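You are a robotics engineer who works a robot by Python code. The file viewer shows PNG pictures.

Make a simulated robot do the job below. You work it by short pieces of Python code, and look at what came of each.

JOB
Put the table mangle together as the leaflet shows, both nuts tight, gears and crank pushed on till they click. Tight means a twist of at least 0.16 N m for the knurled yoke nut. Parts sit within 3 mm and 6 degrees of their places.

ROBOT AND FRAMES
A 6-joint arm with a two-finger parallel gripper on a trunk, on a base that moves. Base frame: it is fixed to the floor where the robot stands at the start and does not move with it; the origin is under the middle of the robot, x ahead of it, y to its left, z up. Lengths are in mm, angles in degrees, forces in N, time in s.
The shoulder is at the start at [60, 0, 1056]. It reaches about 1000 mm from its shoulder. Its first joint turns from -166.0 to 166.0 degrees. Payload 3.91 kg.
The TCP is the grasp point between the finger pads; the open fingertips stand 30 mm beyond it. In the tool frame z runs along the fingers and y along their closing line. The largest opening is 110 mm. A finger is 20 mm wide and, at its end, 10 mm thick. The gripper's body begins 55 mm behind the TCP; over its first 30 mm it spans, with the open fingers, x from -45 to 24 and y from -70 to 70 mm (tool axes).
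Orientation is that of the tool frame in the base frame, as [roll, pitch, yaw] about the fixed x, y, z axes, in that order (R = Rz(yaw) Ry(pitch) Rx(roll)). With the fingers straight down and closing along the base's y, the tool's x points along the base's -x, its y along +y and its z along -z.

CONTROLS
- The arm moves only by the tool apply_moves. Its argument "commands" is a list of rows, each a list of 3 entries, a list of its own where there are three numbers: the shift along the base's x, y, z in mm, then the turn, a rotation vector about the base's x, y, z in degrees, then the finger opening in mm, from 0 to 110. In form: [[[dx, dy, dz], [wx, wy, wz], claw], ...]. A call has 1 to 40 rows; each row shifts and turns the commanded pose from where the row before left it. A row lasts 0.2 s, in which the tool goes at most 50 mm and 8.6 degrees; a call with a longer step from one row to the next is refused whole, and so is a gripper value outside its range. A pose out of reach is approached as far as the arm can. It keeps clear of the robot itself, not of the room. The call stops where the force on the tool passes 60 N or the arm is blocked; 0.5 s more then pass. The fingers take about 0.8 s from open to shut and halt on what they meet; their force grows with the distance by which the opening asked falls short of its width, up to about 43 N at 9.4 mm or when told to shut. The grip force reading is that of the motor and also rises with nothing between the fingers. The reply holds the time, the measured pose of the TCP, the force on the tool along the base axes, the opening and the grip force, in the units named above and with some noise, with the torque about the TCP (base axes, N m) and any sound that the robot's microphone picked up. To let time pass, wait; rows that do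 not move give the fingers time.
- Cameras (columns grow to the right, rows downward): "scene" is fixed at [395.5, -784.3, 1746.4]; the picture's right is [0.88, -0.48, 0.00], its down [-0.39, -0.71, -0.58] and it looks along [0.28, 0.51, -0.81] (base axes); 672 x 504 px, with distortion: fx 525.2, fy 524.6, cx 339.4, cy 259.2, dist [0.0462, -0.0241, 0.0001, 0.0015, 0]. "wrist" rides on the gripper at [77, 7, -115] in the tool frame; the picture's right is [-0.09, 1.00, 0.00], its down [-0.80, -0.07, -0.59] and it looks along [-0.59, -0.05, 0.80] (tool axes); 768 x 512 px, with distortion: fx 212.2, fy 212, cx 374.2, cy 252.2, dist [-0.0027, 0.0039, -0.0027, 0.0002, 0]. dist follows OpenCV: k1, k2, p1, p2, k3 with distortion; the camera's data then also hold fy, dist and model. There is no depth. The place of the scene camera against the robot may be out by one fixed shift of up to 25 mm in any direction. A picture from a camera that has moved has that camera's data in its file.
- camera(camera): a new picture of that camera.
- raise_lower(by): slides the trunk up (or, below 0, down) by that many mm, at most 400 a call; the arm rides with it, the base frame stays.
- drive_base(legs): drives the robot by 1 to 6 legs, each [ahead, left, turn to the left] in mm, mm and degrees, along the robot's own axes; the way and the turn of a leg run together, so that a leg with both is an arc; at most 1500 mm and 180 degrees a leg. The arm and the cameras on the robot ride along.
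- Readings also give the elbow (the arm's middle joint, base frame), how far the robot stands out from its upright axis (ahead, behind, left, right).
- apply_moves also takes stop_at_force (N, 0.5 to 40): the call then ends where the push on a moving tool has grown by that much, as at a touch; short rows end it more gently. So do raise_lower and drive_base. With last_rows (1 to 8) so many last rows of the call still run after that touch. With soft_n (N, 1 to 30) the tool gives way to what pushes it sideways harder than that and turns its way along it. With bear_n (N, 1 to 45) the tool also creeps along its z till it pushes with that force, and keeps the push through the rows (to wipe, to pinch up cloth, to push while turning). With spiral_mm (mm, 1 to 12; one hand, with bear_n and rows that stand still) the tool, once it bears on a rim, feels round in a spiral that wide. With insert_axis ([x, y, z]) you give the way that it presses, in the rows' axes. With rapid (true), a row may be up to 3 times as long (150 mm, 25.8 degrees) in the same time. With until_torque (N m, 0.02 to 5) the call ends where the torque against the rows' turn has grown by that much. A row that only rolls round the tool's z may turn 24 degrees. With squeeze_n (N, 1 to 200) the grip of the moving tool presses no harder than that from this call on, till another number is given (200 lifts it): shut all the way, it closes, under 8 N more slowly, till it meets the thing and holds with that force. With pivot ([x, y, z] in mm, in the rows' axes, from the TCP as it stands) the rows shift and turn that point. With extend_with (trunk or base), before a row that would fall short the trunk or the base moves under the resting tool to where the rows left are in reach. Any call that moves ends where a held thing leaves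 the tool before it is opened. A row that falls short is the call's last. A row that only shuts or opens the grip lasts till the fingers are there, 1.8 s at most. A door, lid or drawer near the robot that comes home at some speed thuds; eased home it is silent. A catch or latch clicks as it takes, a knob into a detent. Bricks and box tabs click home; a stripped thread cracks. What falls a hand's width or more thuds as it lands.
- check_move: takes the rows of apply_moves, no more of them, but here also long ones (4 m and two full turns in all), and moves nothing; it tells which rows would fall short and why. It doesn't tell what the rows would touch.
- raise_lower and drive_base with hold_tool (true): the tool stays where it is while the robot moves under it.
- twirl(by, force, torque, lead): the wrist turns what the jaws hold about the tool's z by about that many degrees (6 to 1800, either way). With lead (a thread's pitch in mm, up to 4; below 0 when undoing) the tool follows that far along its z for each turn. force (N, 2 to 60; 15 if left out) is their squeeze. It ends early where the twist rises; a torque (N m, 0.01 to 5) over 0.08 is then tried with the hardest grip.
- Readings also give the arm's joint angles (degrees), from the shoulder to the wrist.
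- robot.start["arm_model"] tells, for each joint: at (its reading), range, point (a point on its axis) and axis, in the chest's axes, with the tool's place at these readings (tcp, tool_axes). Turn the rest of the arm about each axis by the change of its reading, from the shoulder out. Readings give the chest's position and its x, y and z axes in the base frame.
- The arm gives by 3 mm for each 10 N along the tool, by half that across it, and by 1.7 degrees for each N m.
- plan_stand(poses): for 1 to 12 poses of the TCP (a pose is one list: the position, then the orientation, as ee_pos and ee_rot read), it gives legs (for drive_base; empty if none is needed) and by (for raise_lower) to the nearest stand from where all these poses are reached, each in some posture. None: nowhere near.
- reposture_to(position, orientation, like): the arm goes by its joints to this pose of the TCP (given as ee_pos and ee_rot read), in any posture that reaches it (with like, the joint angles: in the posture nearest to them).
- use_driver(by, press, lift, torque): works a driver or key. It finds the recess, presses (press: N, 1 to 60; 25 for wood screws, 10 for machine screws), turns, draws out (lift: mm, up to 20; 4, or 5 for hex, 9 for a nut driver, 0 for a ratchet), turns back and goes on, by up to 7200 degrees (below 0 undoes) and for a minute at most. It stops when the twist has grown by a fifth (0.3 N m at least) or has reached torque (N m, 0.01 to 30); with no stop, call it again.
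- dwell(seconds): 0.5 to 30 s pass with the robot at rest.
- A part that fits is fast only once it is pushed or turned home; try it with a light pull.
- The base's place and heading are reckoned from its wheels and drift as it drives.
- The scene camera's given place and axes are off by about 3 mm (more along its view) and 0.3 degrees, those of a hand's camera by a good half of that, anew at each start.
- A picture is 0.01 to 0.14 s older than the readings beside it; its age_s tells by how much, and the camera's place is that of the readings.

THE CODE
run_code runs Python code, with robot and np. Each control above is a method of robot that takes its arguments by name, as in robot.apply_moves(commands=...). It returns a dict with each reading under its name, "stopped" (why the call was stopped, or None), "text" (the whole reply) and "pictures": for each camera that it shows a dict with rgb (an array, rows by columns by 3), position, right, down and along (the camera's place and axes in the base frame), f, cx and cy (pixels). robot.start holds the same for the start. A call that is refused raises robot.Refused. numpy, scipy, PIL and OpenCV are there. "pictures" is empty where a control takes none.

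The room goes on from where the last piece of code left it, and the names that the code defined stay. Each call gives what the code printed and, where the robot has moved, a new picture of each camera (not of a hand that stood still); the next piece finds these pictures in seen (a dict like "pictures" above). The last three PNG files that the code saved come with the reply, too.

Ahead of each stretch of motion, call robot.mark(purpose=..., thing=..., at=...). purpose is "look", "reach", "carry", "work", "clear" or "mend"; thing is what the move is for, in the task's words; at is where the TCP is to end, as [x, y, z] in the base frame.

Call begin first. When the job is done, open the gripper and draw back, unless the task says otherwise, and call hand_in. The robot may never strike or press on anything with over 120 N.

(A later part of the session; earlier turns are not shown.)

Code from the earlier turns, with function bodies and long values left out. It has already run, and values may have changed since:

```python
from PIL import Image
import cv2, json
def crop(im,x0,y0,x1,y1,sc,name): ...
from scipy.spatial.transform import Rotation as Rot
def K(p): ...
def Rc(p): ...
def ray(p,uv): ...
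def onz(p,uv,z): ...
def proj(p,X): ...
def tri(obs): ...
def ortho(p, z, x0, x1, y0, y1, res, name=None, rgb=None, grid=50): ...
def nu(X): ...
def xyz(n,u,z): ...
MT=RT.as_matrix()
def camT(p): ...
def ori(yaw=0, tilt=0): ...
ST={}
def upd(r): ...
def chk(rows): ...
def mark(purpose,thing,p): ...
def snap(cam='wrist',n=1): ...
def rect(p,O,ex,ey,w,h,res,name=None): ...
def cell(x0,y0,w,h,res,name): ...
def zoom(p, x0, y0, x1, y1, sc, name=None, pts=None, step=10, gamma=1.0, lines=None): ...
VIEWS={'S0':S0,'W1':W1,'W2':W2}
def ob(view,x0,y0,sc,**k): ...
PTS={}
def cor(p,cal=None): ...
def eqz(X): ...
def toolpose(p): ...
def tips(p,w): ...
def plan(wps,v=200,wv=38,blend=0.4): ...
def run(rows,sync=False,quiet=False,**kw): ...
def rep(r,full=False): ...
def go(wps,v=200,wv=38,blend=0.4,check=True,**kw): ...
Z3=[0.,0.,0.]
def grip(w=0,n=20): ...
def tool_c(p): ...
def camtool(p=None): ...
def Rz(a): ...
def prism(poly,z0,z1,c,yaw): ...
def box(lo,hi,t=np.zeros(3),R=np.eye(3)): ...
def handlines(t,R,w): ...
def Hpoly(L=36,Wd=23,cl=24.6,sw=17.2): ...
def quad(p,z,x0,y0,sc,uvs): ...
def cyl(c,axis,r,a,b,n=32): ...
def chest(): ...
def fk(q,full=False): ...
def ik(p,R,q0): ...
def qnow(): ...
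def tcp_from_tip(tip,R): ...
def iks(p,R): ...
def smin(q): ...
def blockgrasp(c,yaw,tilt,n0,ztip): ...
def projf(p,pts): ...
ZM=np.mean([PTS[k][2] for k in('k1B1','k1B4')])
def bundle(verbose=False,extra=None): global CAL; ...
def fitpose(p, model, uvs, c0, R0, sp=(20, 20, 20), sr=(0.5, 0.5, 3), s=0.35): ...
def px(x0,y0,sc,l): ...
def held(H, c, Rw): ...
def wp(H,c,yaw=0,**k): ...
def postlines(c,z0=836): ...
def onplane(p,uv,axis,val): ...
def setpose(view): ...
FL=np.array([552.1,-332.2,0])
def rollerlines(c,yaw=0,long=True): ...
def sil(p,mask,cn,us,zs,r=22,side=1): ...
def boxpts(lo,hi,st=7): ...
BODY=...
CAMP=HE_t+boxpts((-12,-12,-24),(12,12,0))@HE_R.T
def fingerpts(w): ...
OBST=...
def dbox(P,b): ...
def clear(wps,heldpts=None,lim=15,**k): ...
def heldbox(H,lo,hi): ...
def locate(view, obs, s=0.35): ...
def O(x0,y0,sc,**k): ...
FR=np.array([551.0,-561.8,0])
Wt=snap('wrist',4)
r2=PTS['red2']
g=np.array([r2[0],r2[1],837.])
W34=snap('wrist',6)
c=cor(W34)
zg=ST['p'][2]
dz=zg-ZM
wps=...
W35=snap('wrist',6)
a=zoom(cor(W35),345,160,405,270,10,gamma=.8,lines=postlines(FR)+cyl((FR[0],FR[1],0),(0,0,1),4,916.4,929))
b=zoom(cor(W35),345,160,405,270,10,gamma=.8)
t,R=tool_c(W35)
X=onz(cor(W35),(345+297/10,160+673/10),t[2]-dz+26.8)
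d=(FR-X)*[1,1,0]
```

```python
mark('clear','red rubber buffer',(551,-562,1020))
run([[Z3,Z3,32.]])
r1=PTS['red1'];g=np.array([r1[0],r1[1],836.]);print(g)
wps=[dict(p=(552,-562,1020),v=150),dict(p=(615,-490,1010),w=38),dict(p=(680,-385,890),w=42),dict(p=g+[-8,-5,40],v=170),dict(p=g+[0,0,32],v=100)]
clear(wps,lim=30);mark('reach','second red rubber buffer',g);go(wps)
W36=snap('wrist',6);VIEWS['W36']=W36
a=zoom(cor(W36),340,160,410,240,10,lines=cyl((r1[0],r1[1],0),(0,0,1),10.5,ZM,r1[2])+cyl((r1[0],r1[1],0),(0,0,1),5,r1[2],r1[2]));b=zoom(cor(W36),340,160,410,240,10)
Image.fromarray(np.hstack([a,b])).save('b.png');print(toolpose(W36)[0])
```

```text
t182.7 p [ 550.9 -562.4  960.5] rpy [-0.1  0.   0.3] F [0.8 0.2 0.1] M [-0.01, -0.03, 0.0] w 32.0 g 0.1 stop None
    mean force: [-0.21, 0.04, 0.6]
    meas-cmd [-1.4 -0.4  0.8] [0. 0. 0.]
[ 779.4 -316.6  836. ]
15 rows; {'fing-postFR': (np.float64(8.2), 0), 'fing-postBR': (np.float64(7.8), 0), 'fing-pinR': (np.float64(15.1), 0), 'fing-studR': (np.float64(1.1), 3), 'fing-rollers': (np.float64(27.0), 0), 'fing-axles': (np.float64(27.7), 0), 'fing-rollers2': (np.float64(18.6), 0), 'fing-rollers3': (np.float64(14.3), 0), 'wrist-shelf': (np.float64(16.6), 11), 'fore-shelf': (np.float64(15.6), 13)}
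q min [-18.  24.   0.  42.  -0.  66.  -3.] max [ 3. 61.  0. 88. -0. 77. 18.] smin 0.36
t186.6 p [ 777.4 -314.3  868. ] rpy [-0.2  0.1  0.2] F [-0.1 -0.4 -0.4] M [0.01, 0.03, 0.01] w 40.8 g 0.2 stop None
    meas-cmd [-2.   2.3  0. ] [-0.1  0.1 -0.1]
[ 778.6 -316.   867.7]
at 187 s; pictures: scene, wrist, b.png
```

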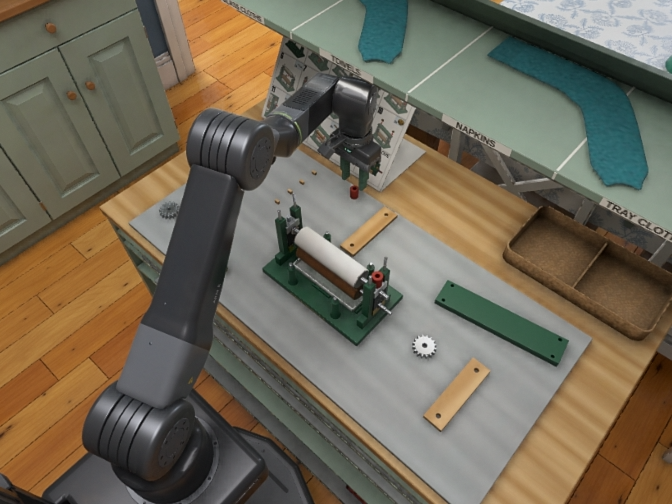

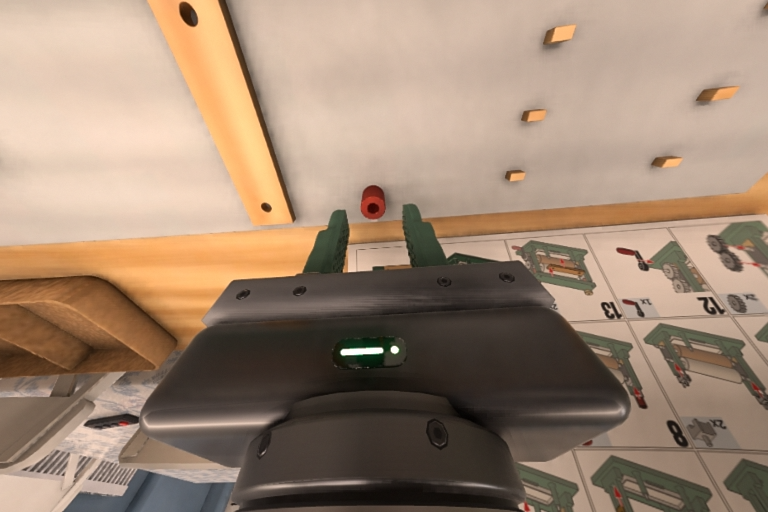

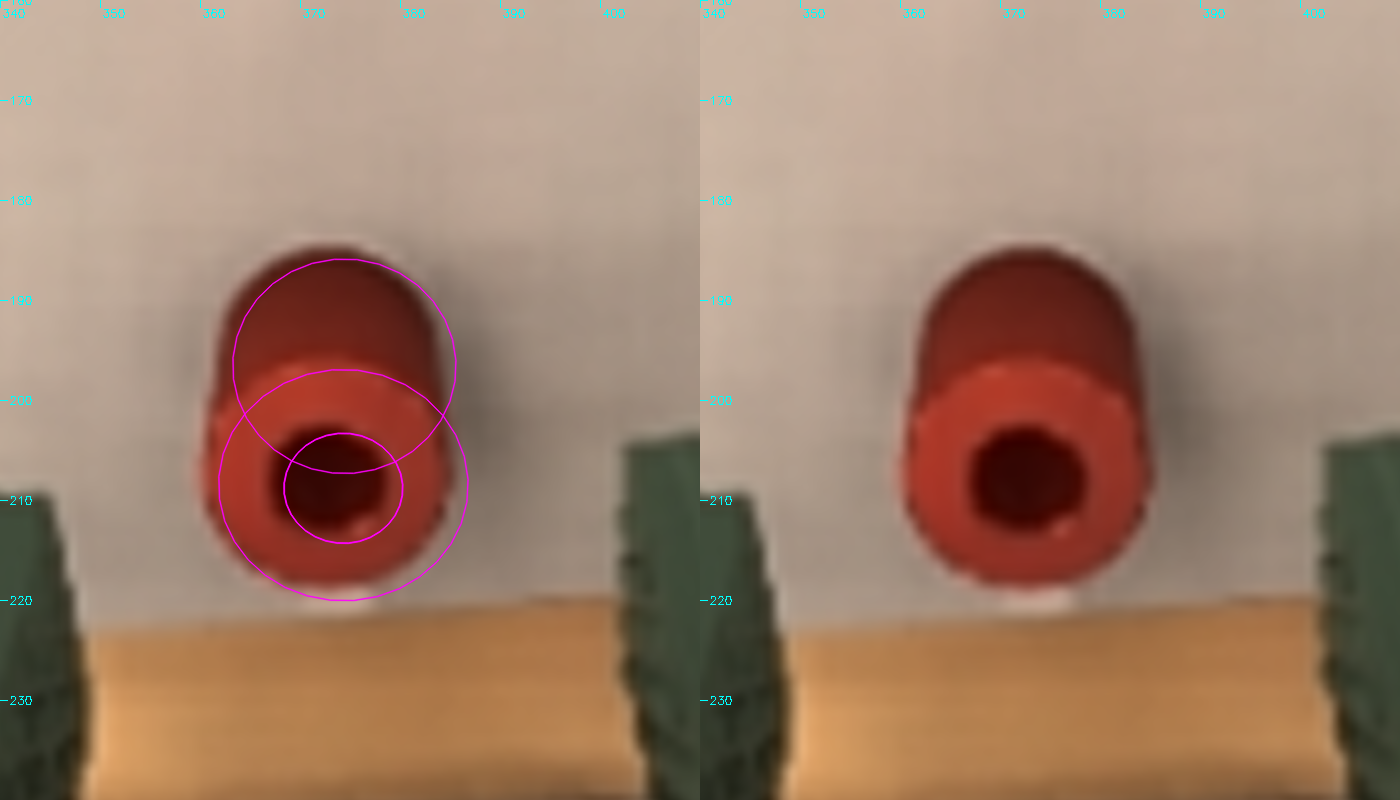

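```python
def clear(wps,heldpts=None,lim=15,minc=4.5,ign=(),**k):
    rows=plan(wps,**k);p=ST['cp'].copy();R=ST['cR'];q=qnow();best={};qs=[]
    for i,(a,b,w) in enumerate(rows):
        for s in range(3):
            p=p+MT.T@np.array(a)/3;R=Rot.from_rotvec(MT.T@np.array(b)/3,degrees=True)*R;M=R.as_matrix()
            ww=w if w>0 else ST['w']
            parts={'body':(p+BODY@M.T,0),'cam':(p+CAMP@M.T,0),'fing':(p+fingerpts(ww)@M.T,0)}
            if heldpts is not None: parts['held']=(p+heldpts@M.T,0)
            if s==2:
                q=ik(p,R,q);qs.append(q);_,_,pts,axs=fk(q,True);e=pts[4]+65*axs[4]
                parts['wrist']=(np.array([pts[4]+axs[4]*x for x in(-10,20,65)]),46)
                parts['fore']=(np.array([e+(pts[2]-e)*x for x in np.linspace(0,1,9)]),50)
            for pn,(P,r) in parts.items():
                for on,bx in OBST.items():
                    d=dbox(P,bx).min()-r
                    if d<best.get((pn,on),(1e9,))[0]: best[(pn,on)]=(float(d),i)
    print(len(rows),'rows;',{'%s-%s'%k:(round(v[0],1),v[1]) for k,v in best.items() if v[0]<lim})
    qs=np.array(qs);print('q min',qs.min(0).round(),'max',qs.max(0).round(),'smin',round(min(smin(x) for x in qs),2))
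    bad=[k for k,v in best.items() if v[0]<minc and not (k[0]=='held' and k[1]=='table') and not any(('%s-%s'%k).startswith(x) for x in ign)]
    if bad: raise RuntimeError('too near %s'%bad)
c=cor(W36);X=onz(c,(340+328/10,160+479/10),r1[2]);t,R=toolpose(W36);d=X-t;print(d)
go([dict(d=(d[0]*.7,d[1]*.7,835.5-ST['cp'][2]),v=70,w=34)],blend=0.3)
grip(0,25)
zg=ST['p'][2];dz=zg-ZM
wps=[dict(d=(-5,0,25),v=100),dict(p=(685,-320,880)),dict(p=(615,-330,992+dz)),dict(p=(FL[0]+16,FL[1],999+dz),v=140),dict(p=(FL[0],FL[1],992+dz),v=60),dict(p=(FL[0],FL[1],937+dz),v=70)]
clear(wps,boxpts((-10,-10,dz-27),(10,10,dz),5),lim=25,ign=('held-post',))
mark('carry','second red rubber buffer',(FL[0],FL[1],917+dz));go(wps)
W37=snap('wrist',6);VIEWS['W37']=W37
a=zoom(cor(W37),345,160,405,270,10,gamma=.8,lines=postlines(FL));b=zoom(cor(W37),345,160,405,270,10,gamma=.8)
Image.fromarray(np.hstack([a,b])).save('a.png')
zoom(cor(W37),40,20,640,300,2.5,'b.png',step=20,pts=[PTS[k] for k in PTS if k[:2] not in('tr','k1','c1')])
print(toolpose(W37)[0],dz)
```

```text
[ -0.3  -1.8 -48.5]
t188.2 p [ 779.4 -316.1  833.9] rpy [-0.1 -0.1  0.3] F [-0.6  0.3 -0.2] M [-0.01, 0.03, 0.0] w 37.6 g 0.1 stop None
    meas-cmd [ 0.9  0.9 -1.6] [ 0.  -0.1  0. ]
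t189.2 p [ 779.7 -315.9  834.2] rpy [-0.3  0.2  0.2] F [-0.6 -0.2  0.7] M [-0.0, -0.01, 0.01] w 19.9 g 22.1 stop None
    mean force: [-0.02, -0.05, 0.0]
    meas-cmd [ 0.9  0.8 -0.7] [-0.2  0.2 -0.1]
17 rows; {'fing-table': (13.3, 0), 'fing-postFL': (6.9, 16), 'fing-postBL': (7.0, 16), 'fing-pinL': (10.4, 14), 'fing-studL': (10.5, 16), 'held-table': (2.3, 0), 'held-postFL': (2.9, 15), 'held-postBL': (3.0, 16), 'held-pinL': (8.0, 13), 'held-studL': (7.0, 12)}
q min [-25.  24.   0.  44.  -0.  68.  18.] max [-18.  63.   0.  85.  -0.  79.  25.] smin 0.37
t193.0 p [ 552.4 -332.   979. ] rpy [-0.3  0.2  0.2] F [ 0.3 -0.4  0.8] M [-0.03, -0.01, -0.03] w 19.9 g 22.5 stop None
    meas-cmd [0.3 0.2 0.9] [-0.1  0.1 -0.1]
[ 553.  -333.   979.2] 41.0591846765476
at 193 s; pictures: scene, wrist, a.png, b.png
```

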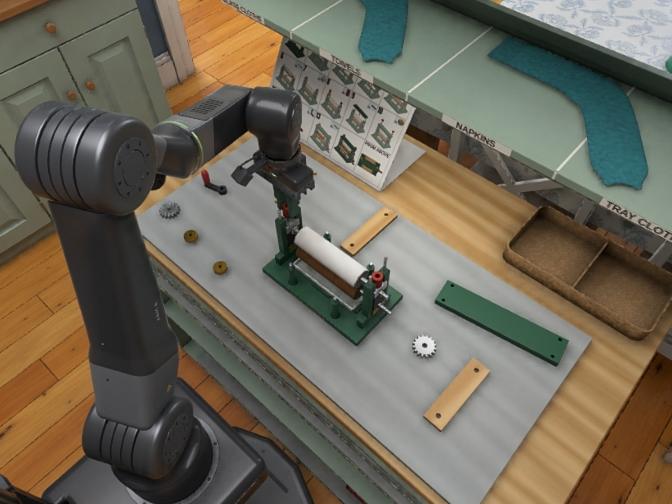

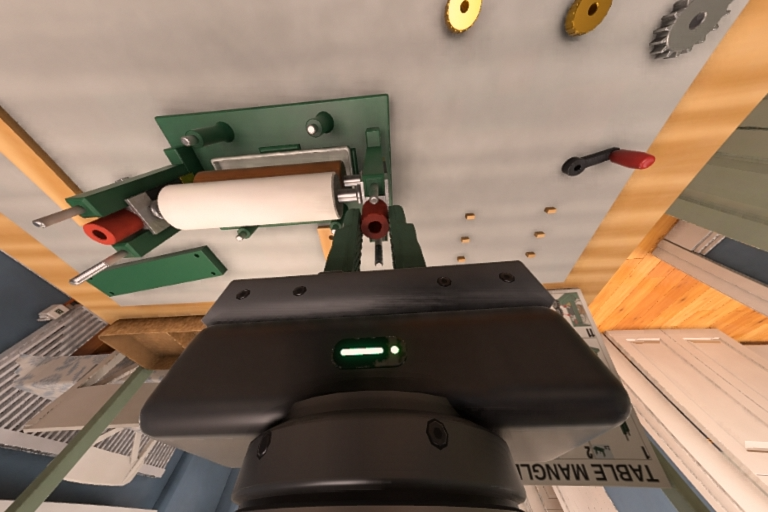

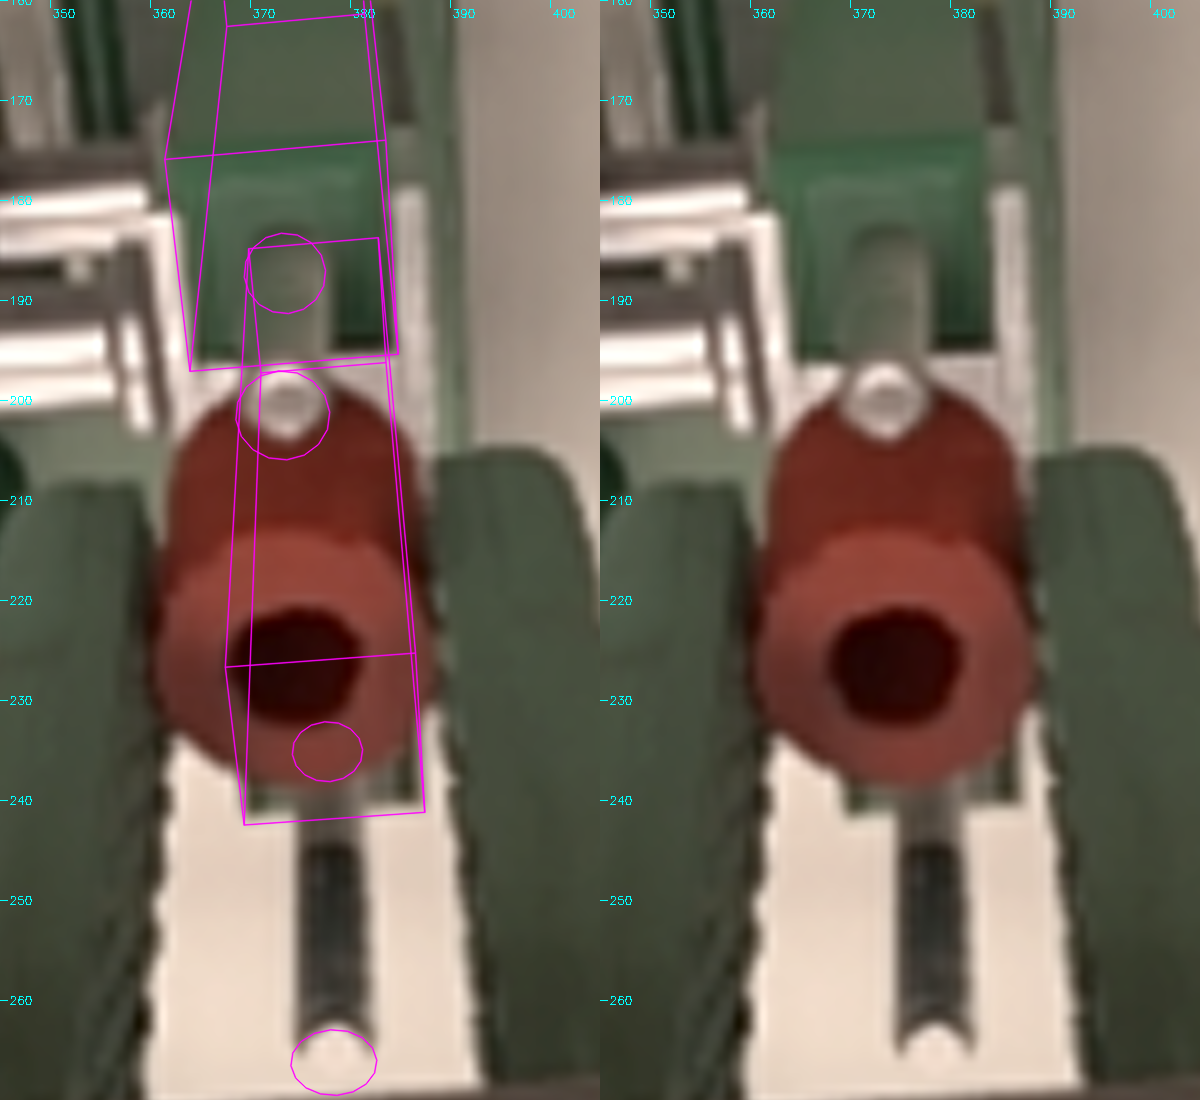

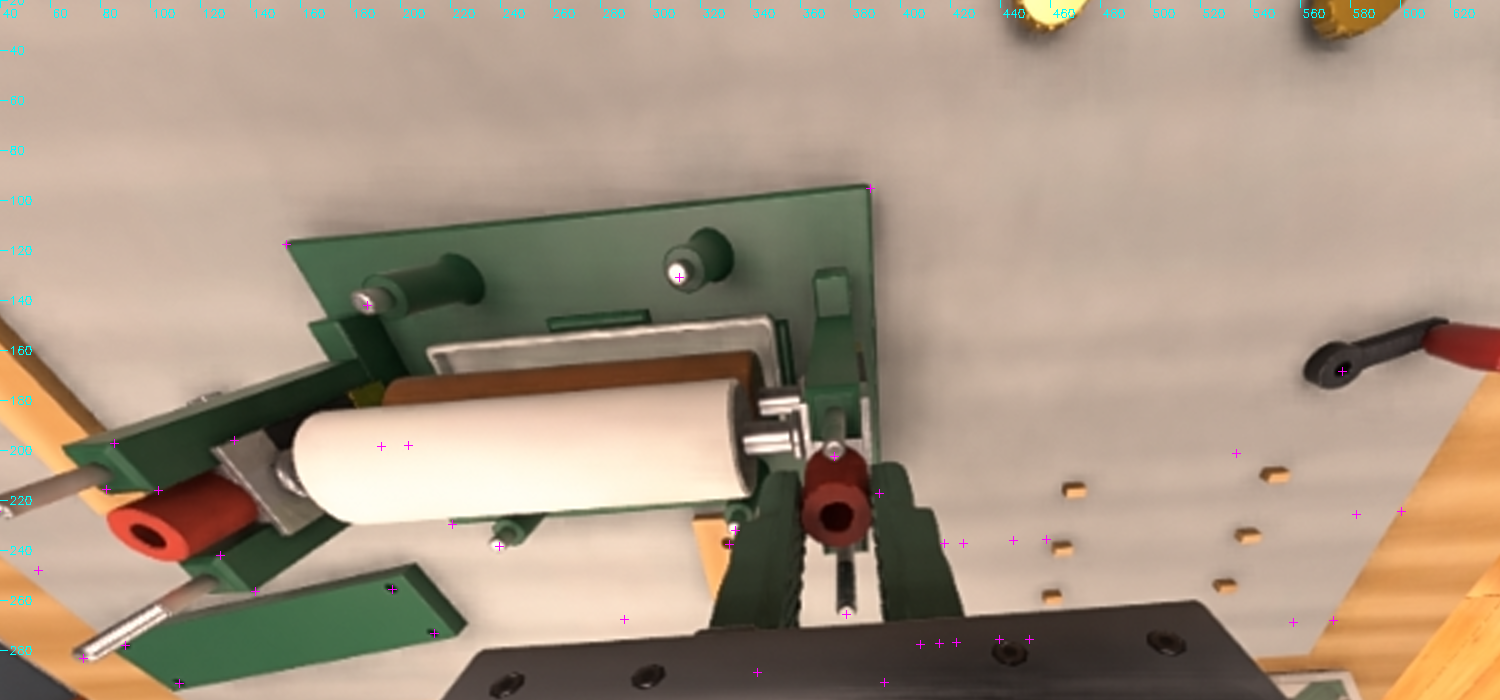

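```python
locate(W37,{**O(345,160,10,pinFL=(284,402),studBL=(335,1052)),**O(40,20,2.5,pegFR=(366,302),pegFL=(677,273),pegBR=(498,544),pegBL=(733,528),yFL=(391,588),crank=(1341,370),studBR=(84,655))})
t,R=tool_c(W37);X=onz(cor(W37),(345+296/10,160+665/10),t[2]-dz+26.8);print(t,X)
d=(FL-X)*[1,1,0];print(d)
mark('work','second red rubber buffer',(FL[0],FL[1],917+dz))
r=go([dict(d=(d[0]*.8,d[1]*.8,-3),v=12),dict(d=(0,0,-21),v=12)],blend=0.2,stop_at_force=7)
print('bottom',ST['p'][2]-dz)
```

```text
dv [0.43, 0.09, 0.6, -0.08, 0.04, 0.0] res [0.8 1.1 0.1 0.8 0.2 0.8 0.4 0.4 0.5]
[ 553.6 -332.8  979.9] [ 551.9 -332.8  965.6]
[ 0.2  0.6 -0. ]
t195.8 p [ 552.6 -334.   960. ] rpy [-0.2  0.2  0.2] F [-0.   0.8  2. ] M [0.04, 0.01, 0.01] w 19.9 g 23.2 stop stopped in row 12: the force on the tool changed by as much as was asked; the commanded pose now lies on the row's line, as far along as the tool got
    stopped in row 12: the force on the tool changed by as much as was asked; the commanded pose now lies on the row's line, as far along as the tool got
    meas-cmd [ 0.3 -2.4  5.6] [ 0.   0.1 -0. ]
bottom 918.9408153234524
at 196 s; pictures: scene, wrist
```

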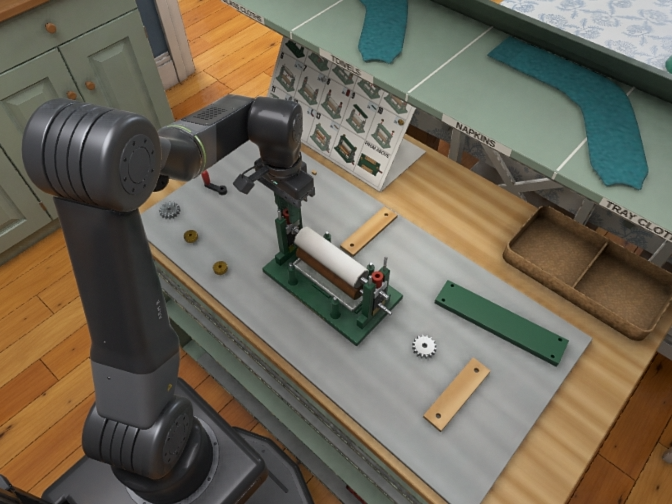

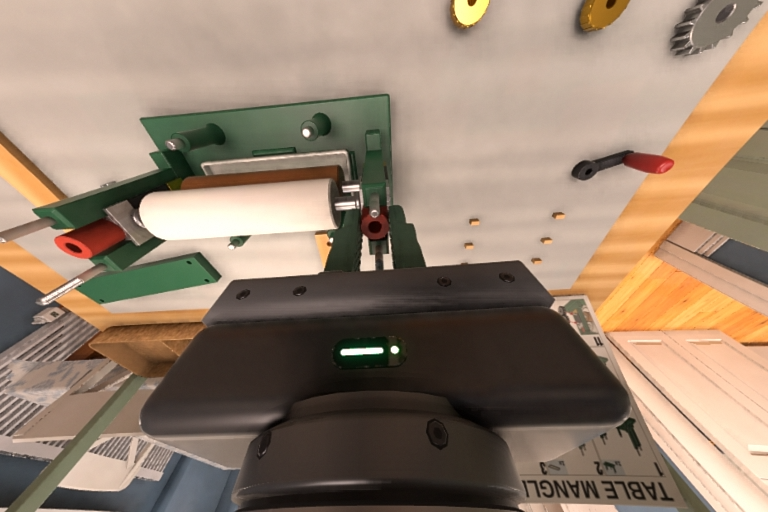

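```python
S8=snap('scene',4);W38=snap('wrist',2)
Image.fromarray(cv2.resize(S8['rgb'],None,fx=2,fy=2,interpolation=cv2.INTER_CUBIC)).save('s.png')
Image.fromarray(cv2.resize(W38['rgb'],None,fx=1.6,fy=1.6,interpolation=cv2.INTER_CUBIC)).save('w.png')
print({k:np.round(v,1).tolist() for k,v in PTS.items()})
print({k:np.round(np.array(v),0).tolist() for k,v in OBST.items()})
print(list(VIEWS.keys()))
print(qnow())
```

```text
{'pinFR': [530.4, -561.6, 967.5], 'pegFR': [497.8, -506.3, 873.7], 'pegFL': [498.5, -386.5, 873.8], 'pegBR': [605.9, -506.7, 873.7], 'baseFR': [477.4, -580.1, 808.8], 'baseFL': [478.6, -312.6, 808.8], 'baseBL': [626.0, -313.6, 808.8], 'yFL': [672.0, -650.0, 807.4], 'yBL': [713.5, -643.6, 807.4], 'yFR': [707.0, -877.9, 807.4], 'b2B': [588.9, -784.6, 801.3], 'gear2': [564.6, -681.0, 803.6], 'nut2': [421.6, -240.7, 808.2], 'nut1': [434.8, -124.9, 808.2], 'gear1': [453.4, -23.7, 803.6], 'matFL': [368.8, 23.5, 788.2], 'crank': [577.9, -68.3, 804.8], 'trFR': [511.4, -282.7, 805.3], 'trFL': [503.8, -113.6, 805.2], 'trBL': [558.8, -111.6, 805.3], 'b1B': [778.2, -415.3, 801.4], 'red1': [779.4, -316.6, 819.2], 'trBR': [566.5, -280.2, 805.2], 'baseBR': [625.1, -581.0, 808.9], 'b1F': [658.5, -413.0, 801.4], 'cap2': [699.3, -490.8, 822.4], 'studBR': [572.2, -561.7, 981.8], 'pegBL': [606.1, -387.1, 873.7], 'pF_fi': [522.4, -553.6, 939.4], 'pF_bi': [538.2, -554.2, 939.4], 'pB_fi': [563.8, -554.0, 939.4], 'pB_bi': [580.0, -554.1, 939.4], 'sill_i': [564.1, -554.0, 837.2], 'sill_o': [563.5, -568.4, 837.2], 'k1T1': [688.4, -584.1, 836.3], 'k1T2': [709.1, -573.8, 836.2], 'k1T3': [692.9, -541.9, 836.3], 'k1T4': [672.6, -552.3, 836.3], 'k1B1': [688.9, -584.4, 792.0], 'k1B4': [672.6, -552.4, 792.0], 'red2': [632.3, -850.4, 819.3], 'yBR': [748.1, -871.6, 807.5], 'studBL': [573.2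, -332.2, 981.7], 'b2F': [468.7, -781.4, 801.4], 'pinFL': [532.1, -331.9, 967.5], 'wTip': [660.8, -274.8, 815.0], 'wStep': [661.4, -263.0, 815.0], 'wCol': [661.6, -232.3, 815.2], 'wEnd': [663.1, -211.7, 815.1], 'bStep2': [745.6, -275.3, 815.0], 'bStep': [746.1, -263.3, 815.0], 'bCol': [746.1, -232.6, 815.1], 'bEnd': [748.0, -211.3, 815.0], 'wColL': [661.7, -29.0, 815.0], 'wTipL': [661.7, -3.7, 815.1], 'bColL': [747.3, -30.0, 815.1], 'bTipL': [747.4, -3.2, 815.1], 'bTip': [745.8, -289.0, 815.0], 'cap1': [611.4, -120.3, 822.1], 'c1a': [596.3, -135.1, 809.6], 'c1b': [590.4, -114.0, 809.8], 'c1c': [624.8, -103.8, 809.7], 'c1d': [631.8, -126.3, 809.6], 'c1e': [596.2, -135.5, 792.6]}
{'shelf': [[750, -1200, 1148], [1100, 300, 1175]], 'table': [[355, -1000, 700], [1100, 150, 793]], 'base': [[477, -581, 793], [626, -312, 809]], 'postFR': [[522.0, -570.0, 809.0], [538.0, -554.0, 942.0]], 'postBR': [[564.0, -570.0, 809.0], [580.0, -554.0, 942.0]], 'pinR': [[527.0, -565.0, 942.0], [533.0, -559.0, 968.0]], 'studR': [[569.0, -565.0, 942.0], [575.0, -559.0, 982.0]], 'sillR': [[506.0, -570.0, 809.0], [596.0, -554.0, 836.0]], 'postFL': [[523.0, -340.0, 809.0], [539.0, -324.0, 942.0]], 'postBL': [[565.0, -340.0, 809.0], [581.0, -324.0, 942.0]], 'pinL': [[528.0, -335.0, 942.0], [534.0, -329.0, 968.0]], 'studL': [[570.0, -335.0, 942.0], [576.0, -329.0, 982.0]], 'sillL': [[507.0, -340.0, 809.0], [597.0, -324.0, 836.0]], 'pegFR': [[490.0, -514.0, 809.0], [506.0, -498.0, 874.0]], 'pegFL': [[491.0, -395.0, 809.0], [507.0, -379.0, 874.0]], 'pegBR': [[598.0, -515.0, 809.0], [614.0, -499.0, 874.0]], 'pegBL': [[598.0, -395.0, 809.0], [614.0, -379.0, 874.0]], 'rollers': [[530.0, -528.0, 833.0], [574.0, -366.0, 908.0]], 'axles': [[546.0, -605.0, 850.0], [558.0, -319.0, 906.0]], 'rollers2': [[535, -528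, 833], [568, -366, 917]], 'rollers3': [[543, -528, 833], [560, -366, 922]]}
['S0', 'W1', 'W2', 'W3', 'W4', 'W5', 'W6', 'W7', 'W8', 'W9', 'W10', 'W11', 'W12', 'W14', 'W15', 'W16', 'W17', 'W18', 'W19', 'W20', 'W21', 'W22', 'W23', 'W24', 'W26', 'W27', 'W28', 'W29', 'W30', 'W31', 'W32', 'W33', 'W34', 'W35', 'W36', 'W37']
[-25.1  28.2   0.   85.8  -0.1  66.1  24.9]
at 196 s; pictures: s.png, w.png
```

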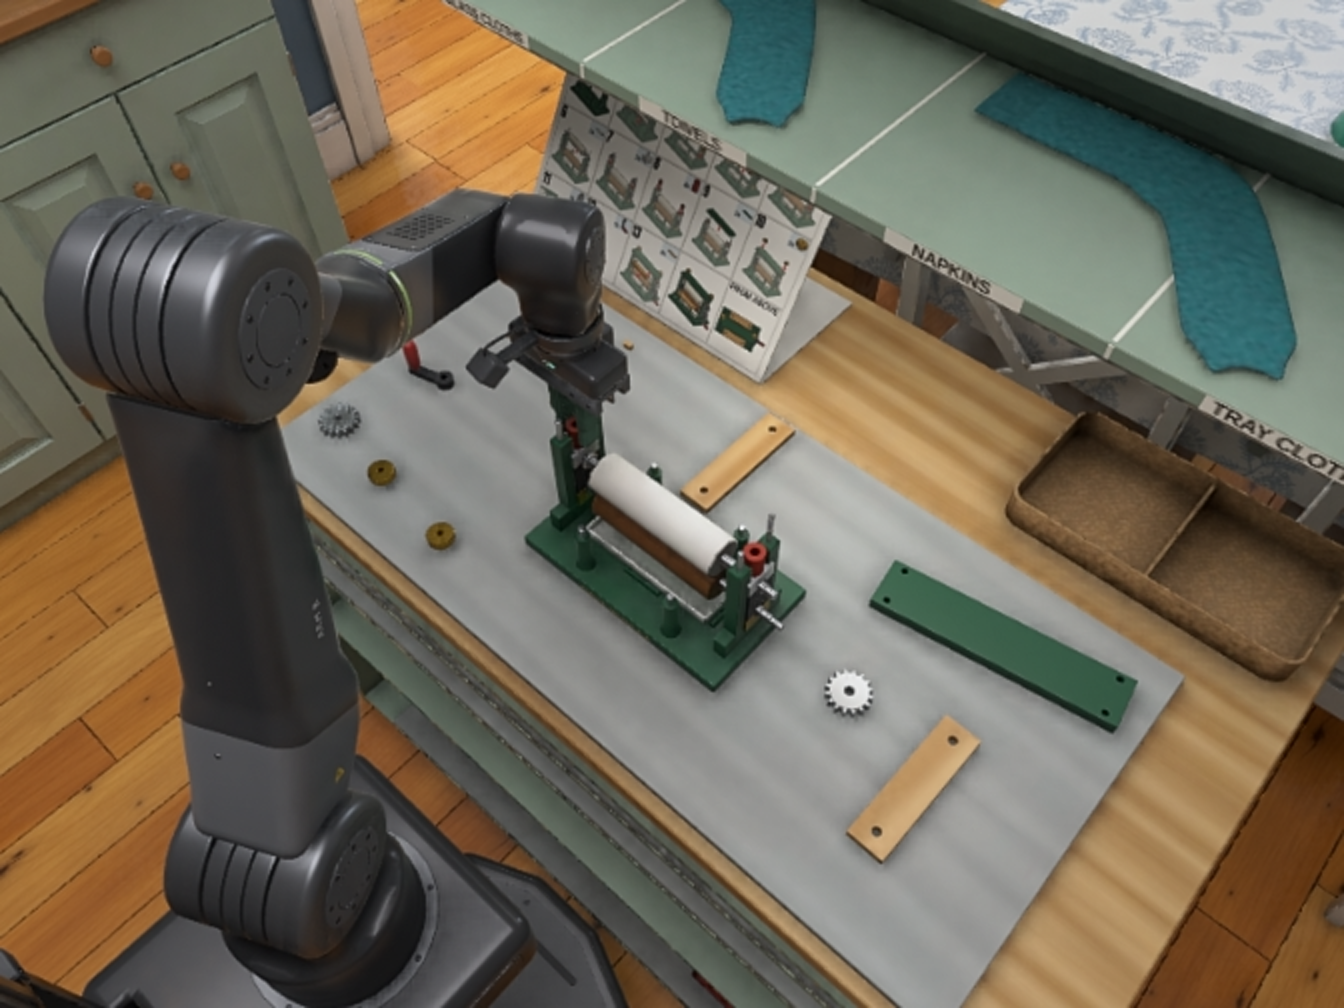

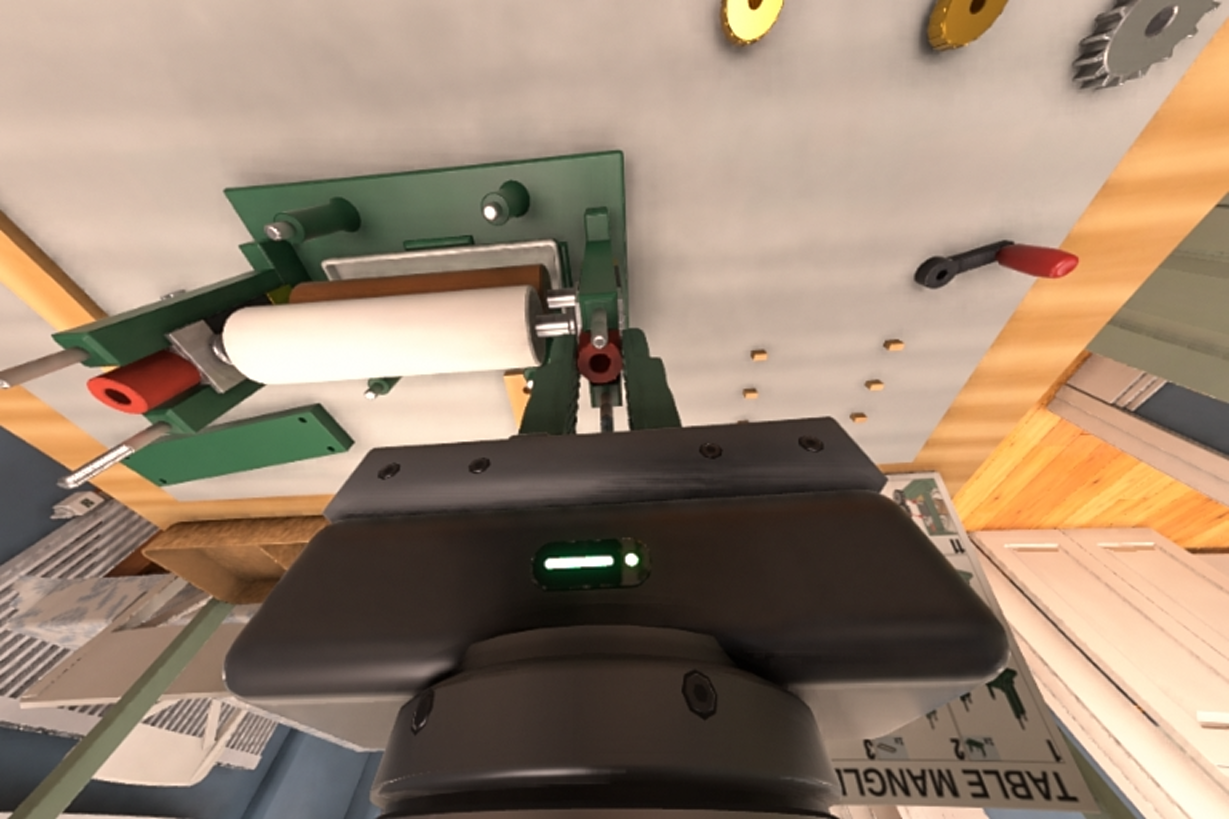

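```python
YC=np.mean([PTS[k] for k in('yFL','yBL','yFR','yBR')],0)
ax=(PTS['yFL']+PTS['yBL']-PTS['yFR']-PTS['yBR'])/2
yy=np.degrees(np.arctan2(-ax[0],ax[1]));print(YC,yy,np.linalg.norm(ax),np.linalg.norm(PTS['yFL']-PTS['yBL']))
e=ax/np.linalg.norm(ax)
ct=camtool()
for off in (0,10,15,20,30):
    print(off,np.round(projf(ct,np.array([[115-off,21,17],[115-off,-21,17],[131-off,31,17],[131-off,-31,17]])),0).tolist())
Rg=ori(yy-90)
G=YC+e*18;G[2]=825
wps=[dict(p=(552.6,-334,1035),w=40,v=150),dict(p=(570,-640,1035),R=ori(-62),w=90,v=260,wv=42),dict(p=(640,G[1],915),R=Rg,v=220),dict(p=G+[0,0,38],v=160)]
ST_cw=ST['cw'];ST['cw']=32.
try: clear(wps,lim=40,ign=('fing-post','fing-pin','fing-stud'))
except Exception as ex: print(ex)
ST['cw']=ST_cw
```

```text
[ 710.2 -760.8  807.4] 8.676317164446285 230.65019472376866 41.96870860687672
0 [[403.0, -37.0], [297.0, -22.0], [433.0, -125.0], [254.0, -94.0]]
10 [[403.0, 3.0], [304.0, 16.0], [430.0, -70.0], [266.0, -44.0]]
15 [[403.0, 20.0], [307.0, 33.0], [429.0, -46.0], [271.0, -23.0]]
20 [[403.0, 37.0], [311.0, 49.0], [428.0, -24.0], [276.0, -3.0]]
30 [[403.0, 67.0], [316.0, 77.0], [426.0, 14.0], [285.0, 32.0]]
19 rows; {'body-studL': (35.4, 0), 'fing-table': (40.0, 18), 'fing-pinR': (37.6, 8), 'fing-studR': (29.5, 9), 'fing-postFL': (7.3, 0), 'fing-postBL': (7.0, 0), 'fing-pinL': (14.2, 0), 'fing-studL': (13.8, 0), 'fing-rollers': (25.2, 0), 'fing-axles': (26.5, 0), 'fing-rollers2': (16.5, 0), 'fing-rollers3': (11.9, 0), 'wrist-shelf': (30.4, 16), 'fore-shelf': (26.4, 16)}
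q min [-25.  22.   0.  51.  -0.  67.  25.] max [20. 57.  0. 85. -0. 78. 63.] smin 0.4
at 196 s; pictures: none, as the robot has not moved
```

```python
mark('clear','red buffer',(552.6,-334,1035))
run([[Z3,Z3,32.]])
mark('reach','yoke',G)
wps=[dict(p=(552.6,-334,1035),w=36,v=150),dict(p=(565,-640,1035),R=ori(-62),w=88,v=260,wv=42),dict(p=(630,G[1],910),R=Rg,v=220),dict(p=G+[-6,0,50],v=160),dict(p=G+[0,0,32],v=90)]
clear(wps,lim=40,ign=('fing-post','fing-pin','fing-stud'))
go(wps)
W39=snap('wrist',3);VIEWS['W39']=W39
Ym=np.array([[-21,115,0],[21,115,0],[-21,-115,0],[21,-115,0.]])
def yokelines(c,R,hw=31,hl=131,th=14.5):
    L=box((-hw,-hl,-th),(hw,hl,0),c,R)
    for m in Ym: L+=cyl(c+R@m,R[:,2],3.75,0,0)[:1]
    return L
zoom(cor(W39),200,0,560,300,3.4,'a.png',lines=yokelines(YC,Rz(yy)),step=20,gamma=.8)
```

```text
t196.7 p [ 552.5 -333.   960.1] rpy [-0.3  0.2  0.2] F [-0.6  0.   0.4] M [0.02, -0.01, -0.01] w 31.9 g 0.1 stop None
    mean force: [-0.19, 0.51, 1.08]
    meas-cmd [-0.1  1.   0.1] [-0.1 -0.   0. ]
20 rows; {'body-studL': (35.4, 0), 'fing-table': (34.0, 19), 'fing-pinR': (37.6, 8), 'fing-studR': (26.5, 9), 'fing-postFL': (7.3, 0), 'fing-postBL': (7.1, 0), 'fing-pinL': (14.2, 0), 'fing-studL': (13.0, 3), 'fing-rollers': (25.3, 0), 'fing-axles': (26.5, 0), 'fing-rollers2': (16.7, 0), 'fing-rollers3': (12.2, 0), 'wrist-shelf': (30.3, 16), 'fore-shelf': (26.3, 16)}
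q min [-25.  22.   0.  52.  -0.  67.  25.] max [20. 58.  0. 85. -0. 77. 63.] smin 0.41
t201.8 p [ 708.1 -743.4  857.1] rpy [  0.1  -0.4 -81.3] F [ 0.3 -0.4 -0.5] M [-0.02, 0.03, 0.0] w 87.9 g 0.1 stop None
    meas-cmd [ 0.6 -0.4  0.1] [-0.4 -0.2  0. ]
at 202 s; pictures: scene, wrist, a.png
```

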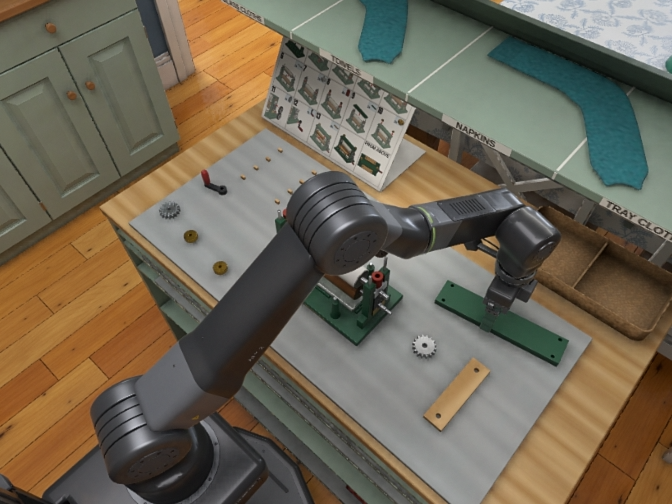

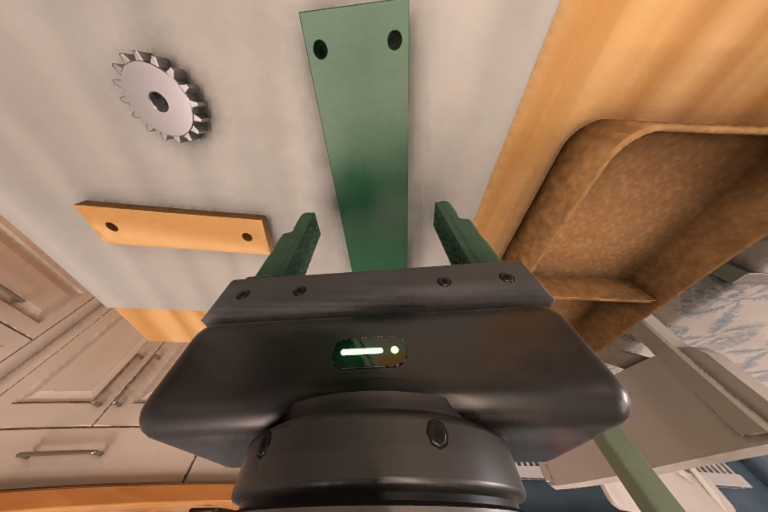

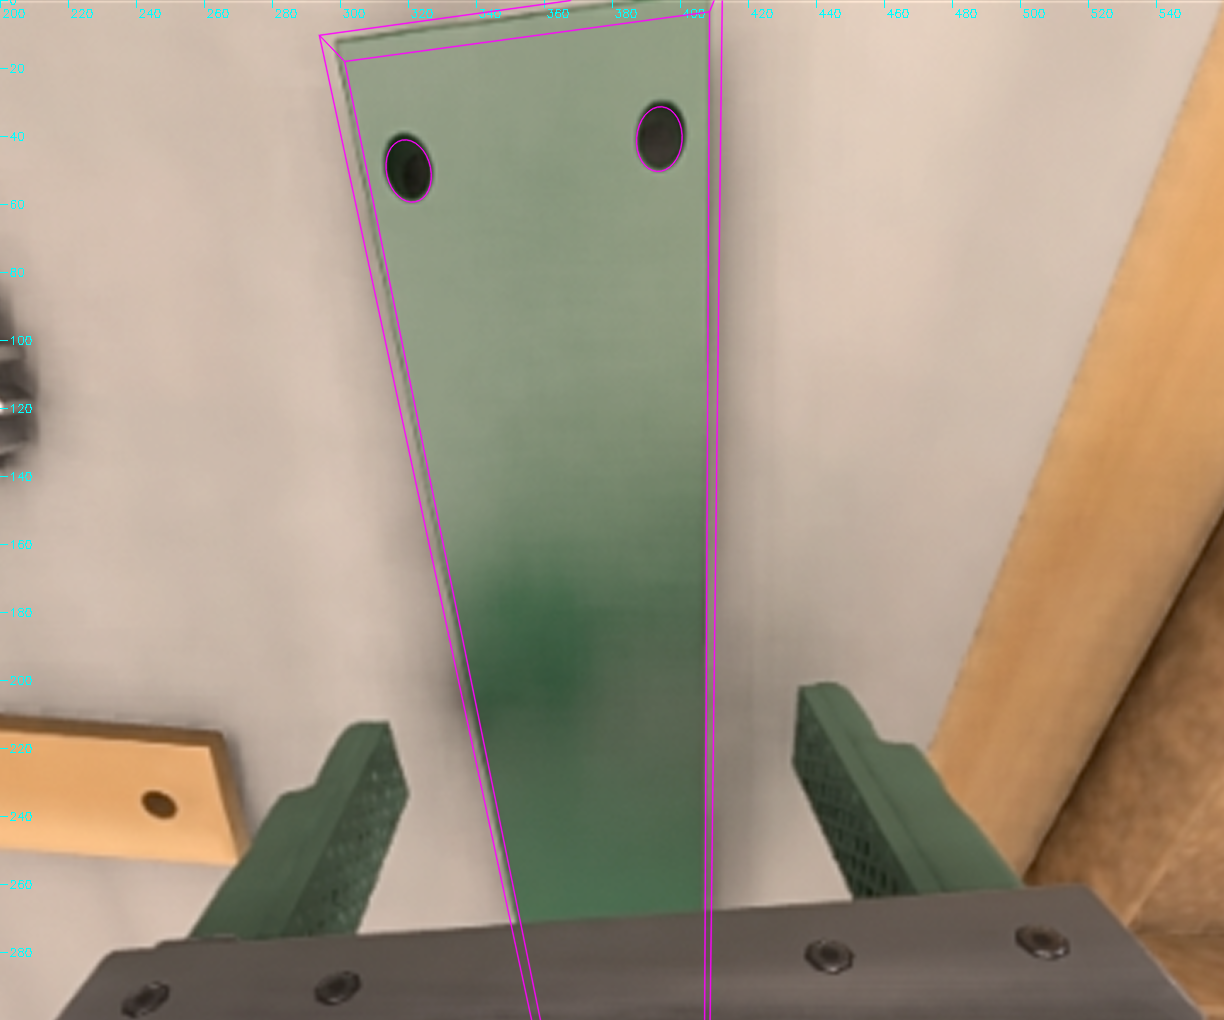

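```python
go([dict(p=G+[0,0,0.5],w=76)],v=70,blend=.2)
grip(0,43)
W40=snap('wrist',3);VIEWS['W40']=W40
zoom(cor(W40),200,0,560,300,3.4,'a.png',lines=yokelines(YC,Rz(yy),29,130),step=20,gamma=.8)
zoom(cor(W39),100,35,230,155,8,'b.png',pts=[PTS['gear2']],gamma=.8)
```

```text
t203.2 p [ 705.1 -741.4  825.7] rpy [  0.2   0.2 -81.2] F [ 0.3  1.1 -0.5] M [0.01, 0.02, 0.01] w 76.4 g 0.0 stop None
    meas-cmd [-2.4  1.6  0.2] [ 0.4 -0.1  0.1]
t204.3 p [ 705.1 -741.3  825.9] rpy [  0.3   0.1 -81.4] F [-2.1 -1.6  0.8] M [0.45, -0.03, 0.07] w 57.8 g 43.1 stop None
    mean force: [-0.3, -0.27, 0.33]
    meas-cmd [-1.5  1.1  0.3] [ 0.2 -0.2 -0.1]
at 204 s; pictures: scene, wrist, a.png, b.png
```

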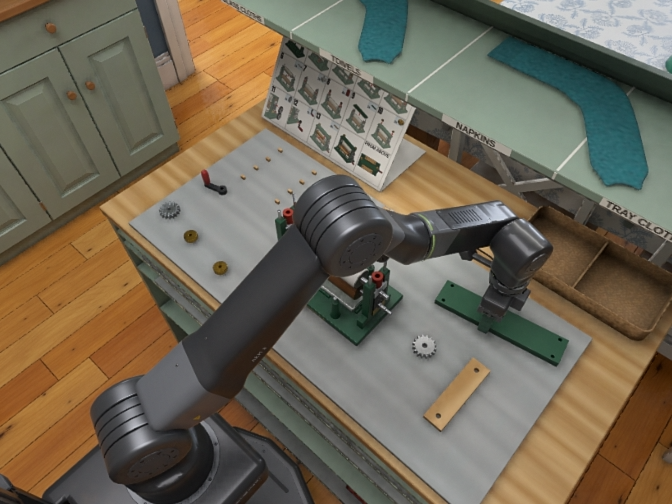

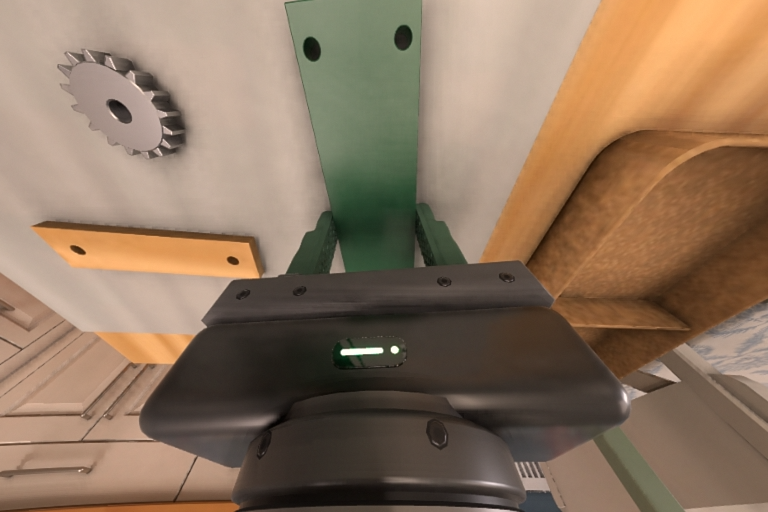

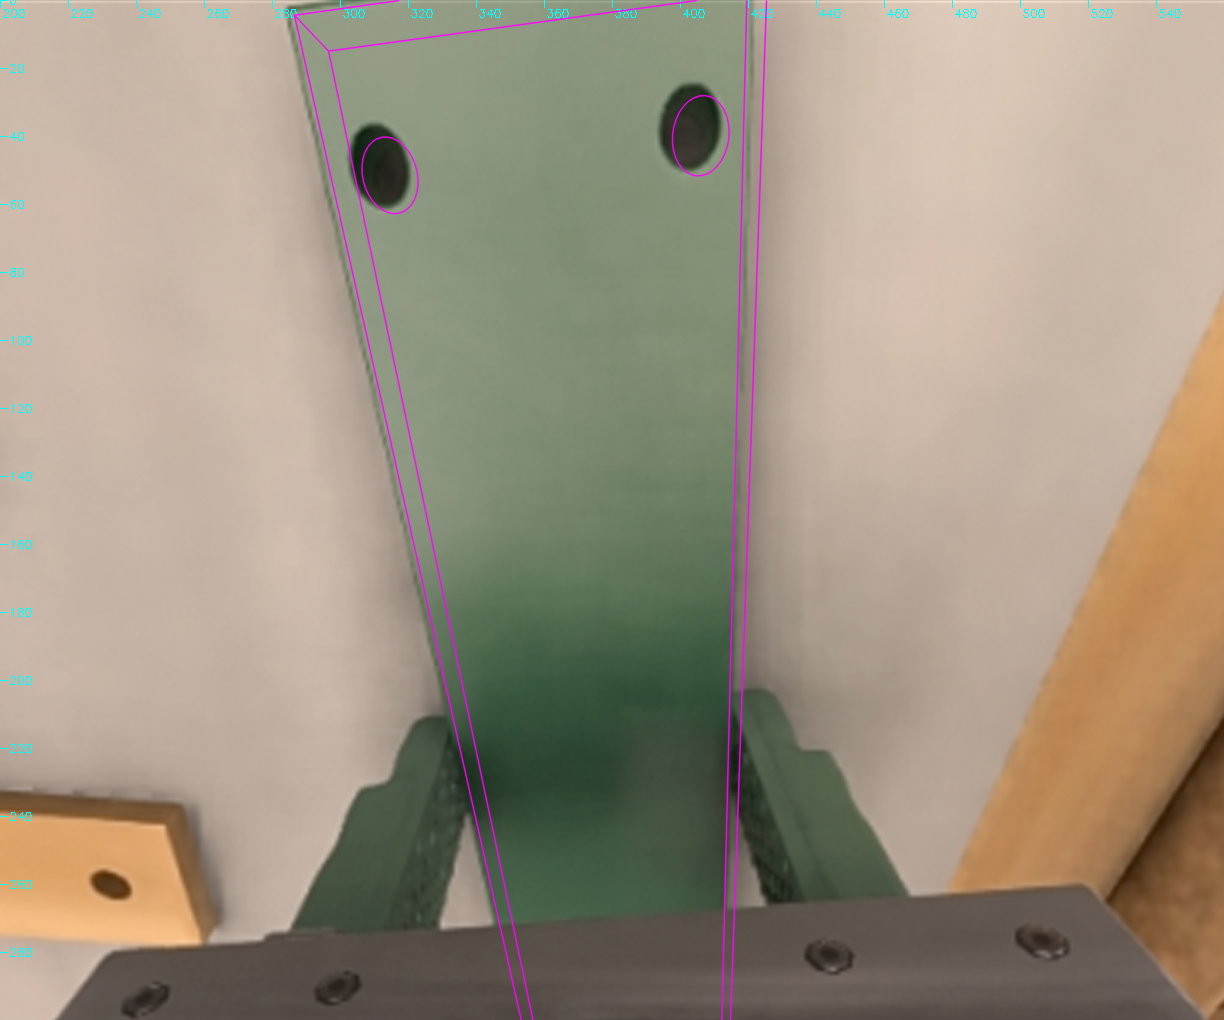

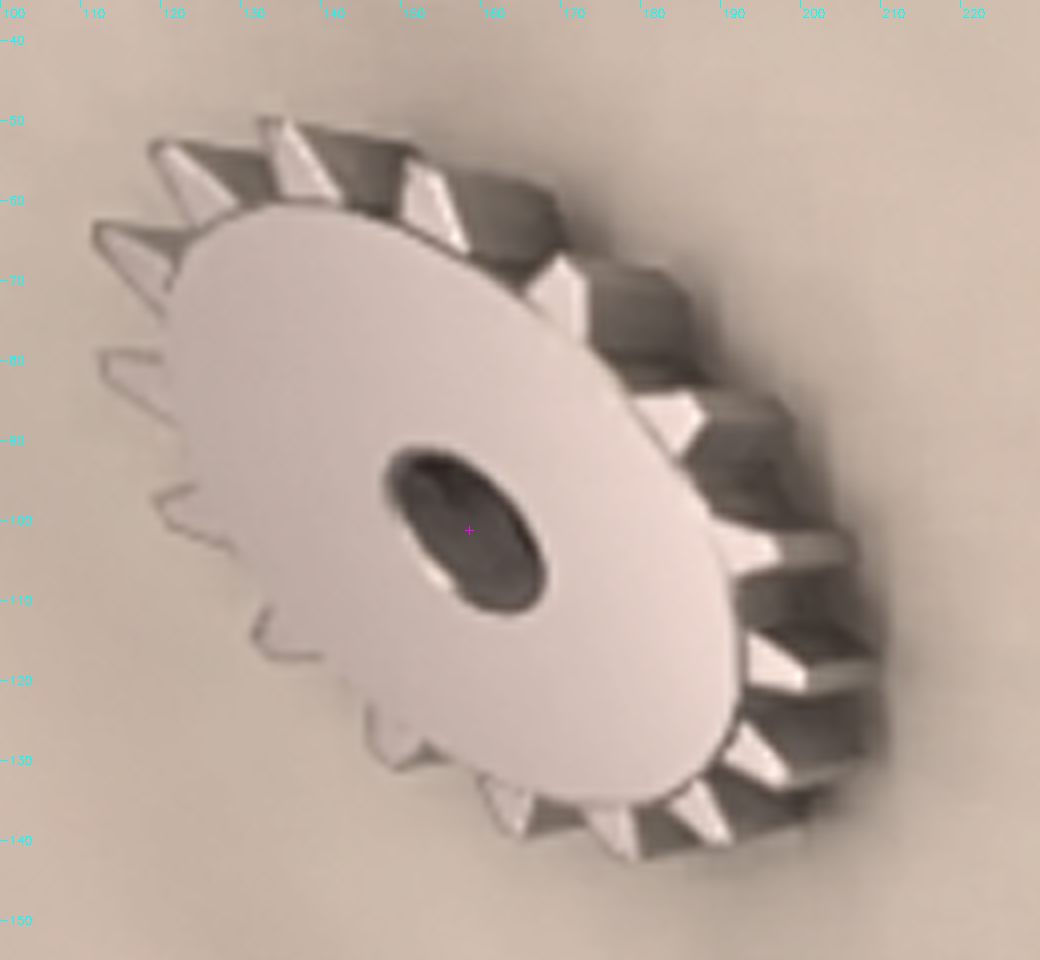

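```python
ct=camtool()
Rt0=(Rg.inv().as_matrix())@Rz(yy); c0=Rg.inv().apply(YC-G)
HY=fitpose(ct,Ym[:2],px(200,0,3.4,[(381,166),(690,127)]),c0,Rt0,sp=(3,1,1),sr=(.2,.2,.4))
print(HY)
YP=boxpts((-29,-130,-14.5),(29,130,0)) if 'boxpts' in globals() else None
FCp=np.mean([PTS[k] for k in('pinFR','pinFL','studBR','studBL')],0);print(FCp)
```

```text
fit d [-1.9, 0.2, 0.87, -0.0, -0.06, 0.05] res px [0.1 0.1]
(array([-19.9,   0.2,  18.4]), array([[-0.,  1.,  0.],
       [ 1.,  0., -0.],
       [-0.,  0., -1.]]))
[ 552.  -446.9  974.6]
at 204 s; pictures: none, as the robot has not moved
```

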